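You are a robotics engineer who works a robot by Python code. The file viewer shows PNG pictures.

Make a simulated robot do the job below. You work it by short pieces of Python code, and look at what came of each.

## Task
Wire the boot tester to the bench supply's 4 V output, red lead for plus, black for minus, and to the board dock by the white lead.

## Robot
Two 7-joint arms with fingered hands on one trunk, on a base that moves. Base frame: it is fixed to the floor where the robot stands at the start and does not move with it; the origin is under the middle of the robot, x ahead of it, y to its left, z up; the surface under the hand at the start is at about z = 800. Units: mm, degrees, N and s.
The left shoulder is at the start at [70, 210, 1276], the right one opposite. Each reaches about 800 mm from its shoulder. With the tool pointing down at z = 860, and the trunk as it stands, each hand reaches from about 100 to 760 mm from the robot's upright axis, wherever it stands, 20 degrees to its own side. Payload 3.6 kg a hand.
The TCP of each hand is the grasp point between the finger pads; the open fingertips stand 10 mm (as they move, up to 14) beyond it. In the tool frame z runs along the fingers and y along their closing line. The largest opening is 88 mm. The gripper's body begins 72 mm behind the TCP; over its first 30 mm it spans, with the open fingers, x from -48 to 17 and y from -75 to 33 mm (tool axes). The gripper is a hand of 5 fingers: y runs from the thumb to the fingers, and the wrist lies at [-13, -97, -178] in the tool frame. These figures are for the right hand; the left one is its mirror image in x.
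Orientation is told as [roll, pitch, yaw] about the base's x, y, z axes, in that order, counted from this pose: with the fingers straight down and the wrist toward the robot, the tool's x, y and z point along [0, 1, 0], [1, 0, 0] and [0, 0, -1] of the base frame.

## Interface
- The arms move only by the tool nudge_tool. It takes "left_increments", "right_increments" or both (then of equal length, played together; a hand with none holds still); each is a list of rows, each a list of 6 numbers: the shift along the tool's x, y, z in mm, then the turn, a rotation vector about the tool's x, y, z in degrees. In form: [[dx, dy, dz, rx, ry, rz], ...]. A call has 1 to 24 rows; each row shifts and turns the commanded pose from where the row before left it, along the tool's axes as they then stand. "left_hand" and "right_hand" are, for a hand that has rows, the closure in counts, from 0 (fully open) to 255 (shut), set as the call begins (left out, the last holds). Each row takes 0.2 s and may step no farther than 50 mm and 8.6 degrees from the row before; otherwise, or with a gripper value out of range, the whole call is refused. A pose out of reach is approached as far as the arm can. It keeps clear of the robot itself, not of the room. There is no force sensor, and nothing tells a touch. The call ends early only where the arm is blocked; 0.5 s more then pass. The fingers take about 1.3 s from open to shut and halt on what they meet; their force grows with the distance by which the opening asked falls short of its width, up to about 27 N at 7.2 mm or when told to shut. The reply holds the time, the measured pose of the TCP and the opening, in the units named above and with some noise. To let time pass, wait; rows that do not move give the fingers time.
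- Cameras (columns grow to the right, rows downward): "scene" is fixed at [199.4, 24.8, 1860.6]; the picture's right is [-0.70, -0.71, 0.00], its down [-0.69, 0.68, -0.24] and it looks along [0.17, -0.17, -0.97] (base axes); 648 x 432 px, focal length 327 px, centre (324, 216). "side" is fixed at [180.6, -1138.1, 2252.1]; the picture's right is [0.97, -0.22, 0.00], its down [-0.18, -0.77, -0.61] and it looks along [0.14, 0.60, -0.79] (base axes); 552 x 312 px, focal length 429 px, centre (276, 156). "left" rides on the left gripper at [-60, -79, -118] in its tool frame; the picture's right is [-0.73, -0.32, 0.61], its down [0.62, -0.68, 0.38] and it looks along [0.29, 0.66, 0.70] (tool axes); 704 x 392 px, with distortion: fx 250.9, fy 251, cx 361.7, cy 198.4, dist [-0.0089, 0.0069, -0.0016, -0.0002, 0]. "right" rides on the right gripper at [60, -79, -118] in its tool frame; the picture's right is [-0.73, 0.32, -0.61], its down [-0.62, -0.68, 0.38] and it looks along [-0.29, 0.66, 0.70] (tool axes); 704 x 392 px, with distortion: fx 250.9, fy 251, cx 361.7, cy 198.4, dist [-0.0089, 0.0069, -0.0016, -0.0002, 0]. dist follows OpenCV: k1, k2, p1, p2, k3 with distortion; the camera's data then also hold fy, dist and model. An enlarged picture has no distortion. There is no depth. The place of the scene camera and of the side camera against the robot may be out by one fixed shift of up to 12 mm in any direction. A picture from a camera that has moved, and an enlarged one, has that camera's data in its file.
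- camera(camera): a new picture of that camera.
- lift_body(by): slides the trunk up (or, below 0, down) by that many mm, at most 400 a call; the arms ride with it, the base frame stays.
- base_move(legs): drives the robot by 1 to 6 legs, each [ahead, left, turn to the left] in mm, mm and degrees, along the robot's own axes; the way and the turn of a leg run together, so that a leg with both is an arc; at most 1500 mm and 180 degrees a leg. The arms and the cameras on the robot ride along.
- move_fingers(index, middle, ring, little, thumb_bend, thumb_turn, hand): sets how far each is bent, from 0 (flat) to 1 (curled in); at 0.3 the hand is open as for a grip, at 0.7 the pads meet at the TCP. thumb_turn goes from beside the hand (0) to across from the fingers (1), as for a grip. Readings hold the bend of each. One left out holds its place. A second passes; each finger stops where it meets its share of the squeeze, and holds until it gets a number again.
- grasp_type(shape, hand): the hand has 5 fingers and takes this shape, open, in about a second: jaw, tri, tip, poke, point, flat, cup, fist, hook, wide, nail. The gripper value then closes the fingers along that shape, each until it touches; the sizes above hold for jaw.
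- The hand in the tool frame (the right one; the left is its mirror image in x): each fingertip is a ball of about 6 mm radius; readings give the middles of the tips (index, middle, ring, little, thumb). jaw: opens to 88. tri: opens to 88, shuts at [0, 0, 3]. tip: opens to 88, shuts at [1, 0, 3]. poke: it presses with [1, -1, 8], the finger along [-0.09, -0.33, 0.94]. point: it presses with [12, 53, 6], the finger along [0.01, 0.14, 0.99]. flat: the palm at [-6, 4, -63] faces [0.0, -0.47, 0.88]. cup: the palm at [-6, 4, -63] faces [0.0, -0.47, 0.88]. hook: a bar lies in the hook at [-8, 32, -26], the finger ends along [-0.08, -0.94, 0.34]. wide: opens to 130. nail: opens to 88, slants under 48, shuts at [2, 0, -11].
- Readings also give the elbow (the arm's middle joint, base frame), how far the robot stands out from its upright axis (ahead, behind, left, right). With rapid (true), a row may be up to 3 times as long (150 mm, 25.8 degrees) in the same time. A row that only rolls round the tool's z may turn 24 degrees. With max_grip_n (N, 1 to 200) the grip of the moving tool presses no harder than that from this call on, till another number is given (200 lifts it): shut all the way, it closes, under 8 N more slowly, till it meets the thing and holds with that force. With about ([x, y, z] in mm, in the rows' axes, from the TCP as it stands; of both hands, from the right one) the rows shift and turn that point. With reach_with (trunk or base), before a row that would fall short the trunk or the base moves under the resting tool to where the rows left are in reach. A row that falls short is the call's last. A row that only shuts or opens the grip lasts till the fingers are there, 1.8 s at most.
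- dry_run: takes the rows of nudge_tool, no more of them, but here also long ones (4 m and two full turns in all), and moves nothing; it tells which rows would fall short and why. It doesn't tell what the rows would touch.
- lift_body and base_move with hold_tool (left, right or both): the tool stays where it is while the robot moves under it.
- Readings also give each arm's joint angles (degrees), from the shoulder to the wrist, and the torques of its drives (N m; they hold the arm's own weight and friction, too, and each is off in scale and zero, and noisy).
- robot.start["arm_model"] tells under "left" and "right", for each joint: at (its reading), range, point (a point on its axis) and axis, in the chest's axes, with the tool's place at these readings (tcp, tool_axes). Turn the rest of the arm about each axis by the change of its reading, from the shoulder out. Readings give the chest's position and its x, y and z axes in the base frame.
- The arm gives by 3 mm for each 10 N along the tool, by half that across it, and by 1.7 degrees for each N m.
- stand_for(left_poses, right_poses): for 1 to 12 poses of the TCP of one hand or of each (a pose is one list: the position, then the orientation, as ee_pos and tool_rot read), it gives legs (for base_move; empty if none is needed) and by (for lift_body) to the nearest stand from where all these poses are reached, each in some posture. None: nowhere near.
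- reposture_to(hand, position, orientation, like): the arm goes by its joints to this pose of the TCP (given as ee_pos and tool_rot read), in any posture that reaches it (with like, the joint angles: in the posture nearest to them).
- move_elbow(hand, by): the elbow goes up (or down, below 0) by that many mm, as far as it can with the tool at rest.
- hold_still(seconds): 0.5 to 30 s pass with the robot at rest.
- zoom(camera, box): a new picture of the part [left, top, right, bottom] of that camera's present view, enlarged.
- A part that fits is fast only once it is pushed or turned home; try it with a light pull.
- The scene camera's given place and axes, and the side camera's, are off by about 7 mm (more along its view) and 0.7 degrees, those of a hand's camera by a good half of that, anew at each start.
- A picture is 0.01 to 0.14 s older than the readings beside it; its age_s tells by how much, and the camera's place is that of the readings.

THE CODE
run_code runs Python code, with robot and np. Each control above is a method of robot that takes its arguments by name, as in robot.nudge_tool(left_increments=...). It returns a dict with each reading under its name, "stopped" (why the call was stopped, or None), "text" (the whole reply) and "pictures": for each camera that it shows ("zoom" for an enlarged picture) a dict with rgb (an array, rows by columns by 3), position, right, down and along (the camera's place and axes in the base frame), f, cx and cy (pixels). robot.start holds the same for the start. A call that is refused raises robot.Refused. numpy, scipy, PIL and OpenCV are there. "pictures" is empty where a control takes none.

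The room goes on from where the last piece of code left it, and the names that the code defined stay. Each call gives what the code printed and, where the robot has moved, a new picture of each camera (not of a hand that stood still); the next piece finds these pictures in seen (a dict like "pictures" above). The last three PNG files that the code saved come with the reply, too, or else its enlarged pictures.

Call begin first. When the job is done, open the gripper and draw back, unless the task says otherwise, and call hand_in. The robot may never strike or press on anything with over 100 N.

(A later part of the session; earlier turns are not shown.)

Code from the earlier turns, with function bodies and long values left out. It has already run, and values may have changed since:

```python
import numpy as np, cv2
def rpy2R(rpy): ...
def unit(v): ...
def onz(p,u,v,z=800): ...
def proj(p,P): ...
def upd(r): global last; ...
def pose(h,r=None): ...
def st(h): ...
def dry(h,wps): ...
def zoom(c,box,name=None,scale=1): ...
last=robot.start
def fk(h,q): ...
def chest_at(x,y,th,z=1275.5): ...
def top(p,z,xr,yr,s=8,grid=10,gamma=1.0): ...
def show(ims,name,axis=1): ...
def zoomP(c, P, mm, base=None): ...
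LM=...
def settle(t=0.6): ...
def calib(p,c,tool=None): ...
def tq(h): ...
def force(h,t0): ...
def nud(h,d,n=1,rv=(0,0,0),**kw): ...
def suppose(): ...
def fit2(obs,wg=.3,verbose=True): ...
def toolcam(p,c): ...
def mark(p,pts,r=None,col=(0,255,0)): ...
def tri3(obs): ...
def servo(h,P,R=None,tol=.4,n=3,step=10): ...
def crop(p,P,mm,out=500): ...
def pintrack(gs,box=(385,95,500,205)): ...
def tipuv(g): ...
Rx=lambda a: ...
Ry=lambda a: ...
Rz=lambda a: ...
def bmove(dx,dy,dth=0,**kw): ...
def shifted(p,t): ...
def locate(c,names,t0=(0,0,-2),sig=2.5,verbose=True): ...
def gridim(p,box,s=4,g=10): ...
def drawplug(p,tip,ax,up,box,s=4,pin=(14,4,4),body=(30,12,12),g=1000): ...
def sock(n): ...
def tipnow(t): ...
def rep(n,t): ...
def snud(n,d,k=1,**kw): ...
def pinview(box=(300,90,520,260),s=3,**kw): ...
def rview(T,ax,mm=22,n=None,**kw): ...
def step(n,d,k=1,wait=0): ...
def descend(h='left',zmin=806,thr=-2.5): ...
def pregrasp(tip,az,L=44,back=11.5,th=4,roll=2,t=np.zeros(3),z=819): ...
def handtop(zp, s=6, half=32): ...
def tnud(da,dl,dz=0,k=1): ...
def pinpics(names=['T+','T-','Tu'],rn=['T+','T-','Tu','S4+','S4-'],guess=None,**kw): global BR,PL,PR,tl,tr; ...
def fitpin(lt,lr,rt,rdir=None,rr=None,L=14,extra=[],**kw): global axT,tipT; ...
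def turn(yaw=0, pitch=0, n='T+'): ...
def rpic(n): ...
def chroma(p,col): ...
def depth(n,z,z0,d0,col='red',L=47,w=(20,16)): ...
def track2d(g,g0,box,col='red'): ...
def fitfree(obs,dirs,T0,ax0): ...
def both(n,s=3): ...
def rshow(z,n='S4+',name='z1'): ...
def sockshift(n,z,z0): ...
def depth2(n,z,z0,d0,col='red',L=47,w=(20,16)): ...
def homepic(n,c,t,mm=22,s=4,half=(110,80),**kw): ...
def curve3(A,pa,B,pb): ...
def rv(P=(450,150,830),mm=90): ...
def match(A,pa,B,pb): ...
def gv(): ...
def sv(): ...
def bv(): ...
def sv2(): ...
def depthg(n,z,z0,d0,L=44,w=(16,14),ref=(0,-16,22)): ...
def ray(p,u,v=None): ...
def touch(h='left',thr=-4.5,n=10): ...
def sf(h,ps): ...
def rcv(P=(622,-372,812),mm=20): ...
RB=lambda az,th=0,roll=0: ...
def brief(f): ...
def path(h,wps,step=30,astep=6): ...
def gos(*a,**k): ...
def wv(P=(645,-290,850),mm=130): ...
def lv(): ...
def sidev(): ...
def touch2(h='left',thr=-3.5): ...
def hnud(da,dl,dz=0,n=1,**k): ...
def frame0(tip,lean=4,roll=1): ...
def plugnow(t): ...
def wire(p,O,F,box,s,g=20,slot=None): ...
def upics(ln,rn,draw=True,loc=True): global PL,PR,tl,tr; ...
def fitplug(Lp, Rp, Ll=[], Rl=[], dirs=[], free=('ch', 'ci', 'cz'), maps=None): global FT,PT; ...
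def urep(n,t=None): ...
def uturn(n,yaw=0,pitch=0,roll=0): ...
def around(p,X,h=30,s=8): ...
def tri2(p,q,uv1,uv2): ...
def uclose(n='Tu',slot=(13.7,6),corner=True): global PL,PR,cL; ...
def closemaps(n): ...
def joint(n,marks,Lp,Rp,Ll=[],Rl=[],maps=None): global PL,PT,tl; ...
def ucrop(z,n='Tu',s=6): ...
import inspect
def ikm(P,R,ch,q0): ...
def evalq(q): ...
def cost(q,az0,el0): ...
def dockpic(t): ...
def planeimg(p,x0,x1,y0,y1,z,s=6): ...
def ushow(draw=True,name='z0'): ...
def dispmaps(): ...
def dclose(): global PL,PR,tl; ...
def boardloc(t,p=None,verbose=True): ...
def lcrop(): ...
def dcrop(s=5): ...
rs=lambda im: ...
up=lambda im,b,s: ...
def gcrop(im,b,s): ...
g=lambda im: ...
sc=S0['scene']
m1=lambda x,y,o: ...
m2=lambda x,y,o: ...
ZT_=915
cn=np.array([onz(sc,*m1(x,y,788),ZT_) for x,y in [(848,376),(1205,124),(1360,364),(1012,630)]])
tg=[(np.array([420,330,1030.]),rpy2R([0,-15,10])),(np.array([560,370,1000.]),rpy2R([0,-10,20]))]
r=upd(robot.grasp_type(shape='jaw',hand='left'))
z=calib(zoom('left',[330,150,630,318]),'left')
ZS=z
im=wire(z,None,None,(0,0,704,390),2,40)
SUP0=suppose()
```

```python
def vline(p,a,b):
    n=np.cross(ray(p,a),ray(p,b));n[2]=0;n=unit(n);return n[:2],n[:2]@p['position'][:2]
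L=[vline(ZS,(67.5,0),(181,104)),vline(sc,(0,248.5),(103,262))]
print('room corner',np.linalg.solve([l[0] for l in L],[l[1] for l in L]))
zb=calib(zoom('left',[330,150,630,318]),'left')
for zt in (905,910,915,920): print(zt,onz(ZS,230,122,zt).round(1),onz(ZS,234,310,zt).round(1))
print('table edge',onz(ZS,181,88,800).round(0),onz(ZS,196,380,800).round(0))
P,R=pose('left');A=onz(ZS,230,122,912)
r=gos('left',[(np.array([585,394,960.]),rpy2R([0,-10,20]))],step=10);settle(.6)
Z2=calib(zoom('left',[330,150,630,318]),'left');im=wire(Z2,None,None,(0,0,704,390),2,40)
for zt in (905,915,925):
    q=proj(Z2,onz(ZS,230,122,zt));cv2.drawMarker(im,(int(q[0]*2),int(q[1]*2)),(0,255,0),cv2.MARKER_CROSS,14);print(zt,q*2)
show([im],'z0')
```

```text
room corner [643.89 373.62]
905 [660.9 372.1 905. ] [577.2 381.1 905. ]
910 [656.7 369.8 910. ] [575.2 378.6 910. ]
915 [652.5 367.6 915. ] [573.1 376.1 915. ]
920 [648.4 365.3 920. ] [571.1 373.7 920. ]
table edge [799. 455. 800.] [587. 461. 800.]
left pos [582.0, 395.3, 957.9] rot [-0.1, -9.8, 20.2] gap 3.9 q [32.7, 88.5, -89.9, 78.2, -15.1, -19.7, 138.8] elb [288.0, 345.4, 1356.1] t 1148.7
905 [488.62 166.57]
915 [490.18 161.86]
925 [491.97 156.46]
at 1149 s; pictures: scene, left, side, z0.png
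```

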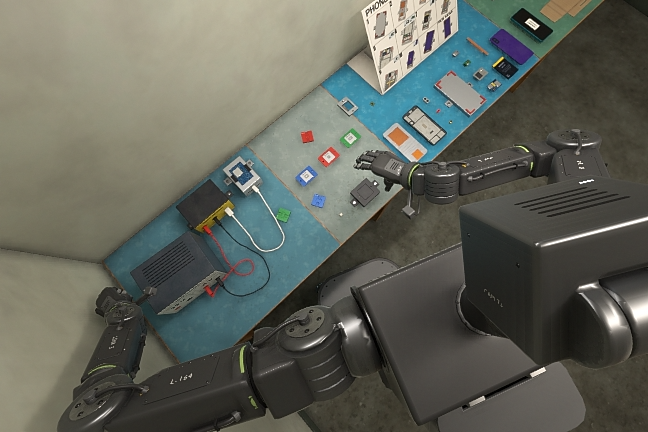

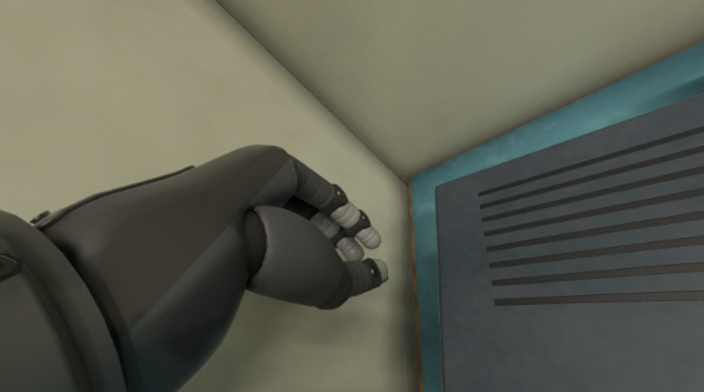

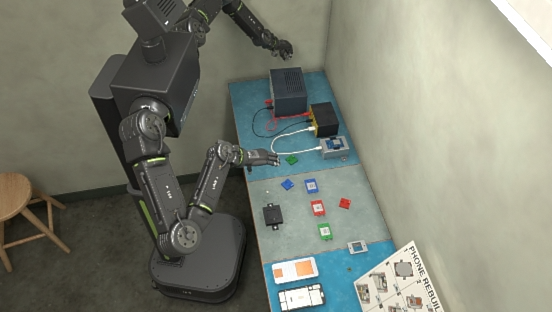

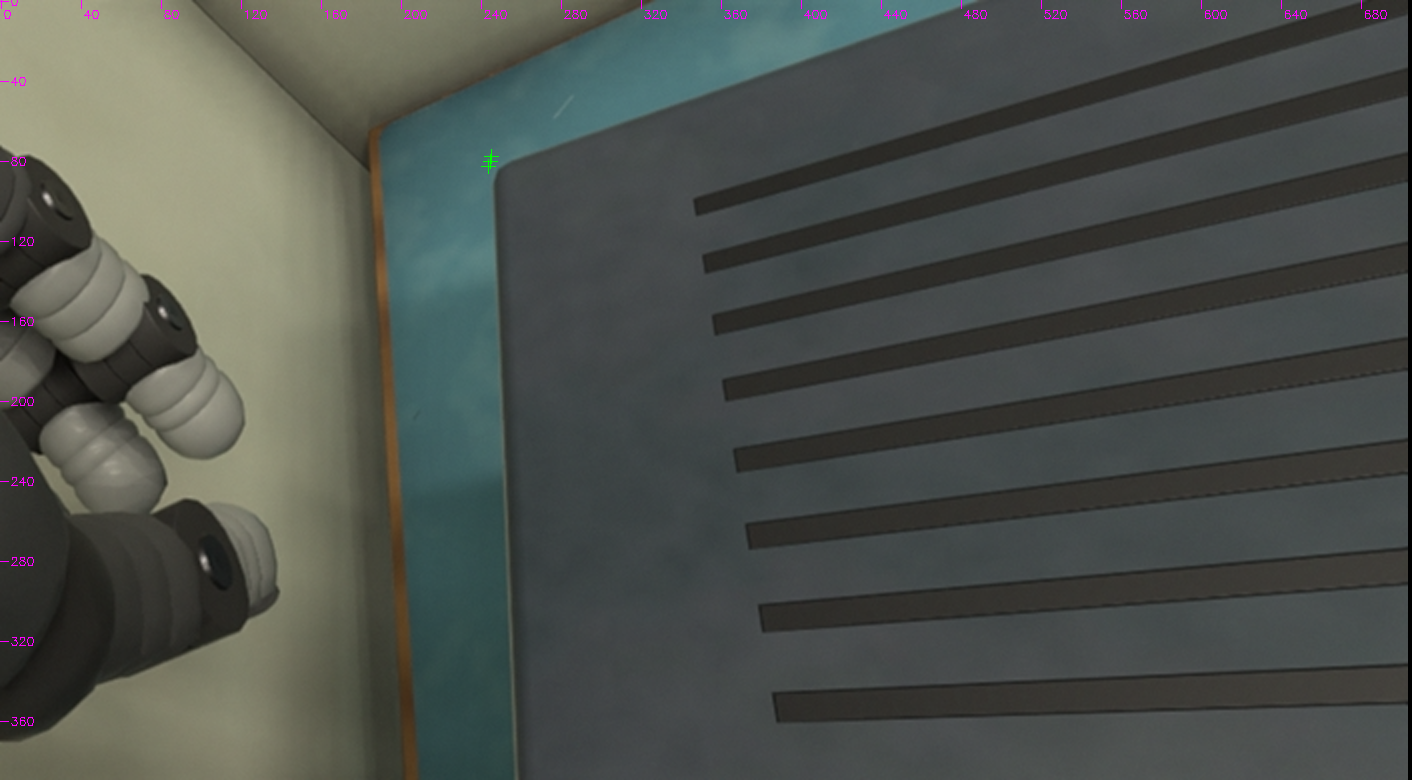

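```python
r=gos('left',[(np.array([585,397,932.]),rpy2R([0,-10,8]))],step=8,astep=3);settle(.6);t0=tq('left')
for i in range(4):
    nud('left',[0,0,-9],2);settle(.5);F=force('left',t0);print(np.array(last['left_ee_pos']),F)
    if F[2]<-5: break
print(suppose());st('left')
show([zoom('left',[280,150,520,320])['rgb'],zoomP('side',np.array([570,380,910.]),70)['rgb']],'z0')
```

```text
left pos [586.3, 396.7, 932.6] rot [0.3, -9.7, 8.1] gap 3.9 q [-24.3, 76.4, -19.9, 67.1, -33.3, -4.3, 131.9] elb [253.2, 346.6, 1298.3] t 1153.9
[587.5 398.  925.1] [-2.81 -0.38  1.71]
[586.3 397.7 916.2] [-2.69 -0.99  2.36]
[585.3 396.2 906.7] [-3.59 -1.21  3.91]
[586.3 397.3 898.8] [-4.68 -1.78  5.33]
[ 0.93  6.    6.5  42.5 ]
left pos [586.3, 397.3, 898.8] rot [0.2, -9.9, 8.2] gap 3.9 q [-15.1, 67.8, -22.3, 58.2, -36.7, -0.4, 126.2] elb [253.9, 331.0, 1258.2] t 1160.7
at 1161 s; pictures: scene, left, side, z0.png
```

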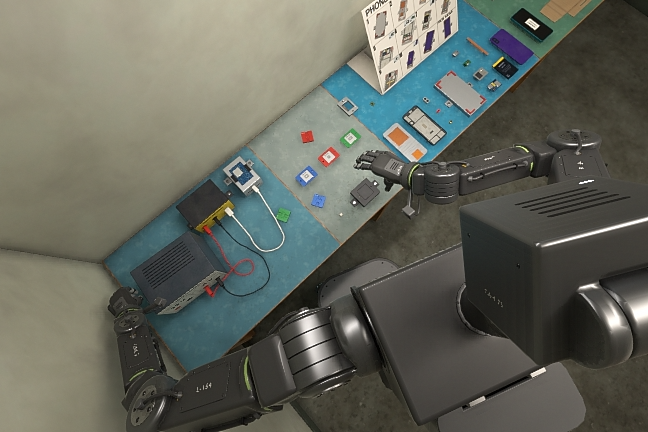

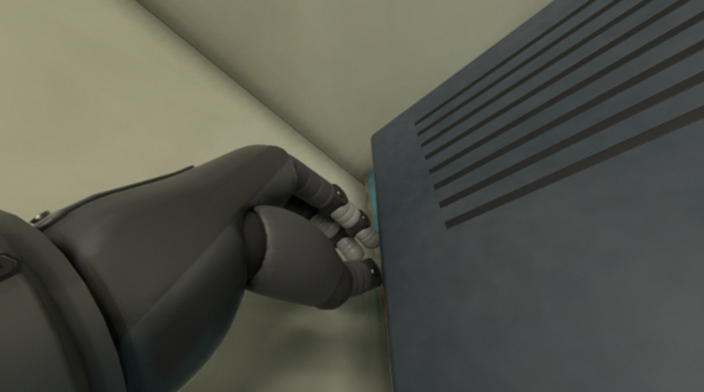

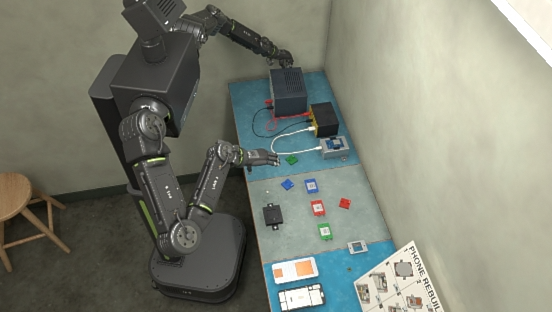

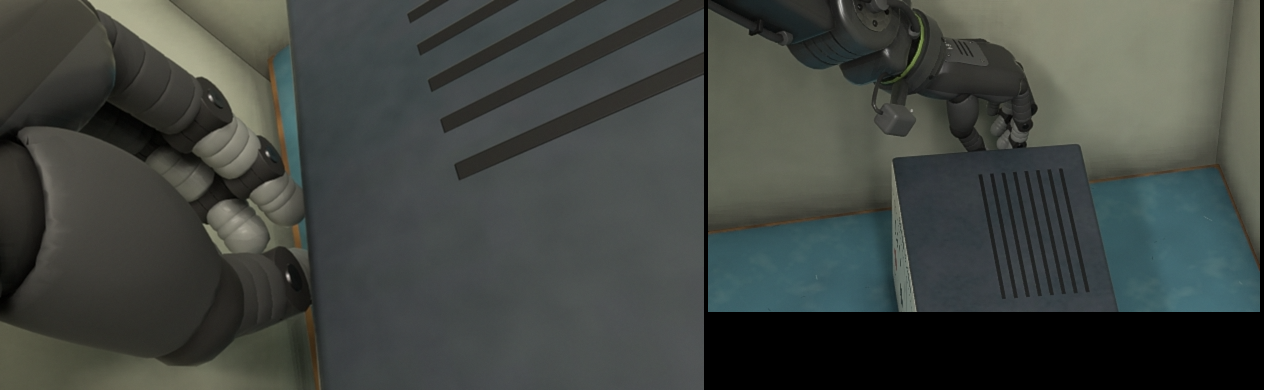

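```python
nud('left',[0,-2,-4],2);settle(.6);t0=tq('left')
for i in range(16):
    r=nud('left',[-.6,-3,0],2);F=force('left',t0);s=suppose();print(np.array(last['left_ee_pos']),'F',F.round(1),'supply',s,r['stopped'])
    if s[3]<=30.5 or np.linalg.norm(F)>28 or r['stopped'] or s[0]<.7: break
st('left')
show([zoom('left',[280,150,520,320])['rgb'],zoomP('scene',np.array([540,220,850.]),130)['rgb']],'z0')
```

```text
[586.1 393.1 894.2] F [-4.1 -0.9  4.7] supply [ 0.89  6.    6.5  42.5 ] None
[583.7 390.  894.6] F [-2.9 -0.6  3.4] supply [ 0.87  5.5   6.   43.  ] None
[583.4 386.5 893.5] F [ 0.2 -1.5 -0.3] supply [ 0.84  5.    5.5  43.5 ] None
[583.7 385.9 893.9] F [-3.3 -4.3  3.1] supply [ 0.84  5.    5.5  43.5 ] None
[584.1 385.1 895. ] F [-5.  -7.6  2.8] supply [ 0.83  5.    5.5  43.5 ] None
[581.8 383.3 894.1] F [ -2.3 -13.1   1.3] supply [ 0.83  5.    5.5  43.5 ] None
[583.2 381.5 893.9] F [ -2.4 -18.7  -2.6] supply [ 0.82  5.    5.5  43.5 ] None
[581.8 378.9 894.7] F [ -0.5 -17.9  -1.1] supply [ 0.81  6.5   5.5  41.  ] None
[581.4 377.7 894.8] F [  1.3 -18.   -2.3] supply [ 0.8  5.  12.  40. ] None
[580.6 375.5 893.8] F [ -4.  -24.2   1.8] supply [ 0.8  6.5  4.5 39.5] None
[578.3 372.6 895. ] F [ -2.3 -22.9  -0. ] supply [ 0.8  7.   3.5 35. ] None
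[579.  368.  895.8] F [  4.  -22.5  -6.1] supply [ 0.81  7.    3.5  32.  ] None
[578.1 365.2 893.4] F [  4.7 -21.7  -7.3] supply [ 0.79  7.    3.   28.5 ] None
left pos [578.1, 365.2, 893.4] rot [-0.4, -9.7, 7.7] gap 3.8 q [-16.8, 71.7, -27.7, 68.0, -31.8, -8.6, 127.3] elb [254.1, 339.4, 1275.0] t 1182.5
at 1183 s; pictures: scene, left, side, z0.png
```

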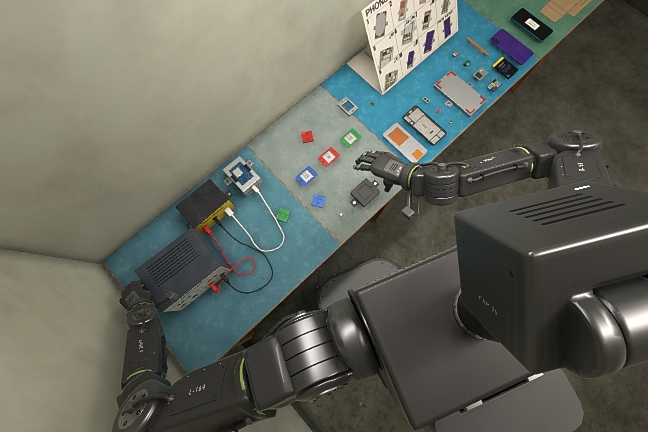

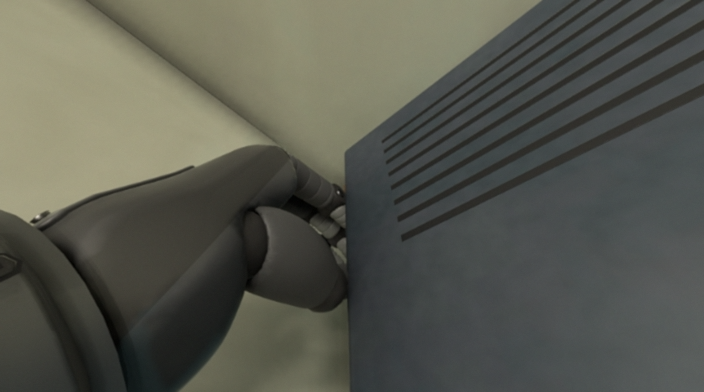

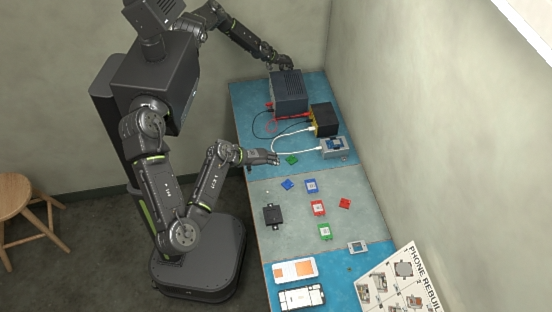

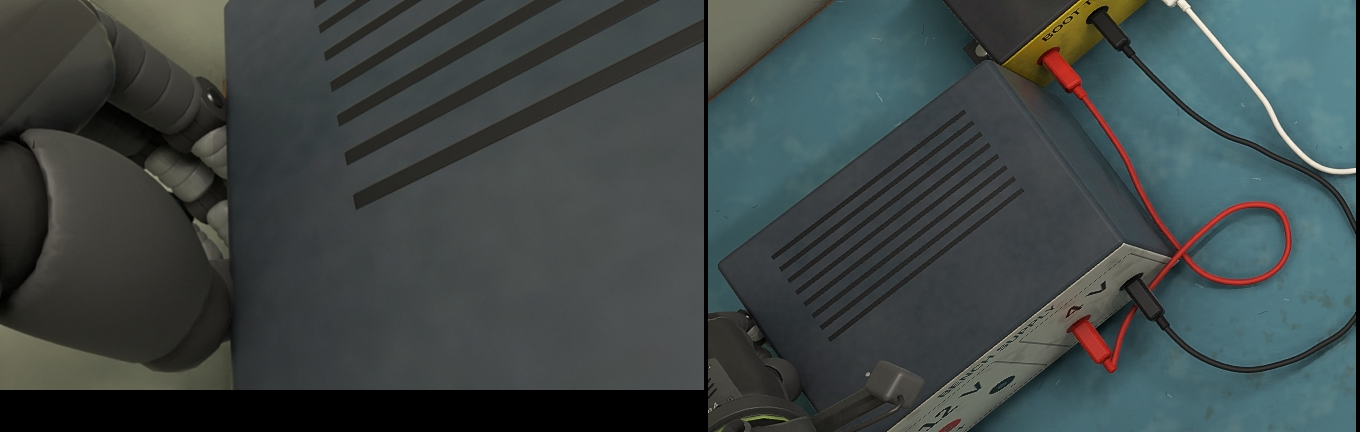

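```python
nud('left',[3,22,0],5);settle(.5);st('left')
r=gos('left',[(np.array([580,386,960.]),rpy2R([0,-10,8])),(np.array([500,330,1020.]),rpy2R([0,-12,8])),(np.array([400,230,1030.]),rpy2R([0,-20,5]))],step=15,astep=4)
nud('left',[0,0,.2],7,grip=0);settle(3);print(suppose(),last['left_finger_gap'],last['right_finger_gap'])
zs=[zoomP('left',np.array([465,220,838.]),45)['rgb'],zoomP('left',np.array([610,100,842.]),55)['rgb']]
z2=[zoomP('right',np.array([540,150,830.]),85)['rgb'],zoomP('right',np.array([615,-10,842.]),65)['rgb']]
show([np.hstack(zs),np.hstack(z2)],'z0',0)
show([zoomP('scene',np.array([530,170,830.]),120)['rgb'],cv2.resize(zoomP('side',np.array([540,130,835.]),130)['rgb'],(764,432))],'z1')
```

```text
left pos [579.9, 380.1, 893.9] rot [0.3, -9.8, 8.2] gap 5.5 q [-16.4, 69.3, -24.8, 63.1, -33.7, -5.1, 125.9] elb [249.1, 334.6, 1263.7] t 1187.3
left pos [399.7, 229.8, 1029.0] rot [0.4, -20.3, 4.8] gap 5.5 q [-59.9, 12.9, 37.6, 133.4, 18.9, -28.2, 22.7] elb [-40.8, 241.1, 1218.8] t 1193.0
[ 0.92  8.    4.   27.5 ] 83.6 80.1
at 1200 s; pictures: scene, right, left, side, z0.png, z1.png
```

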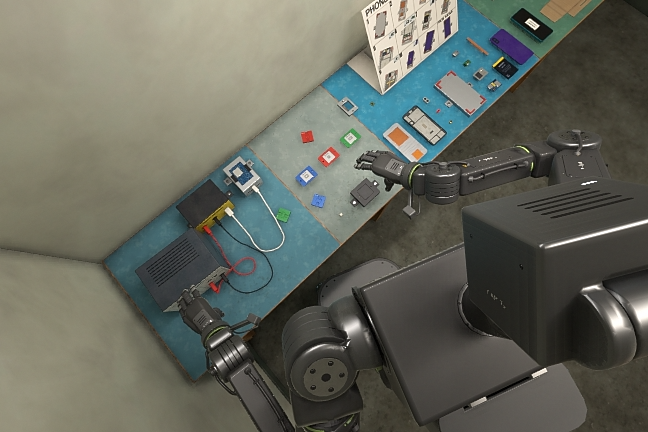

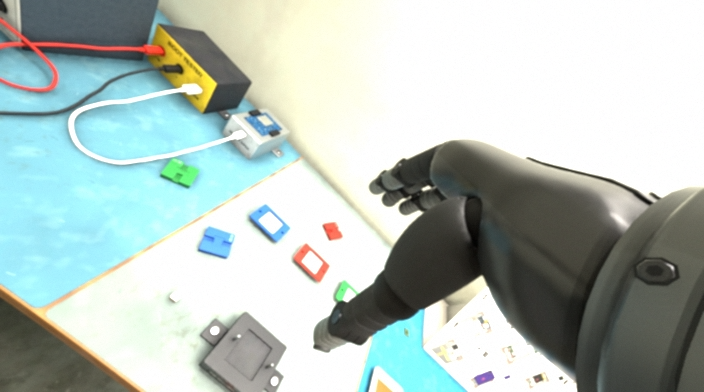

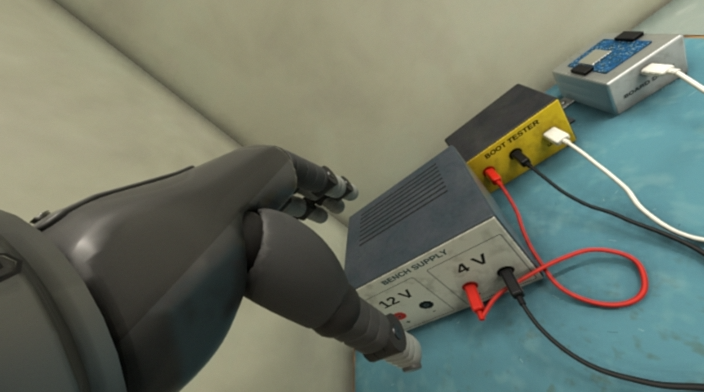

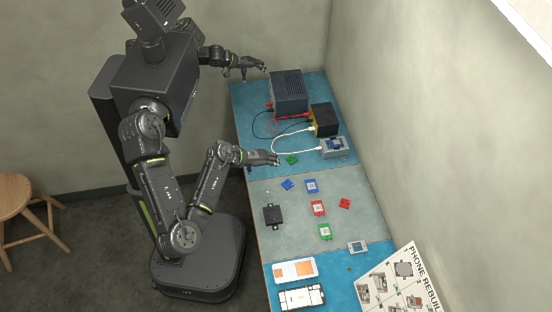

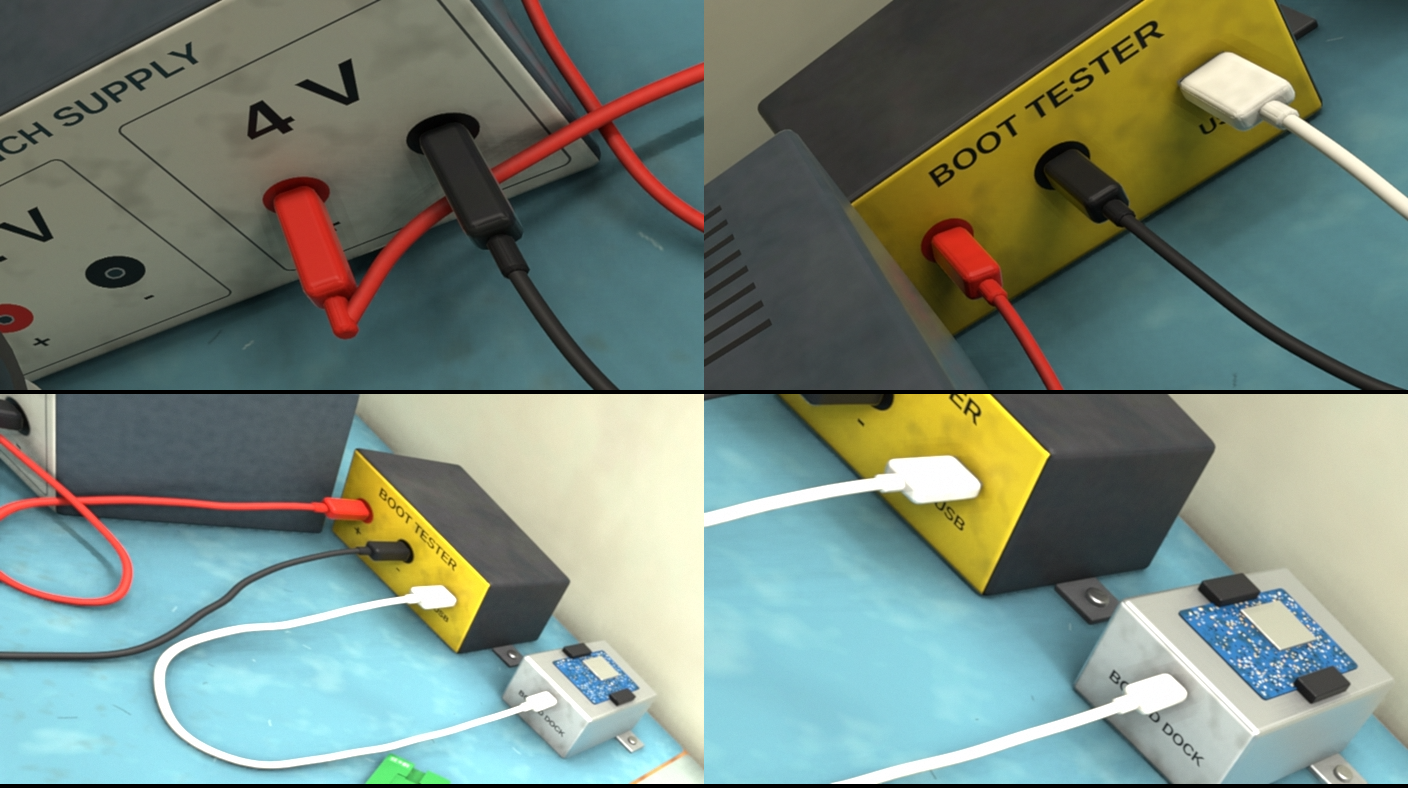

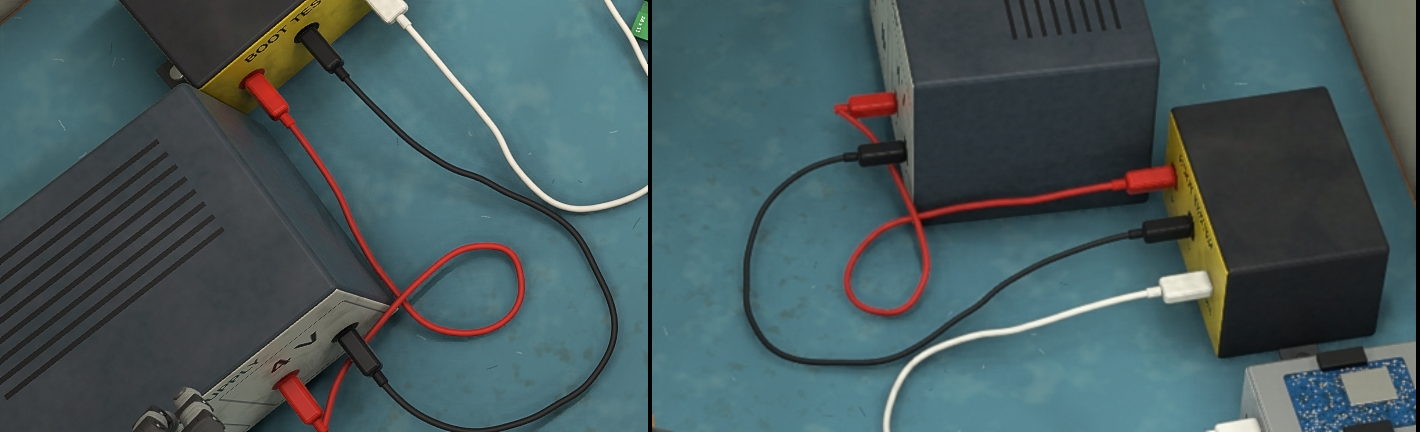

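Request:
hand_in()

```text
Handed in.
```

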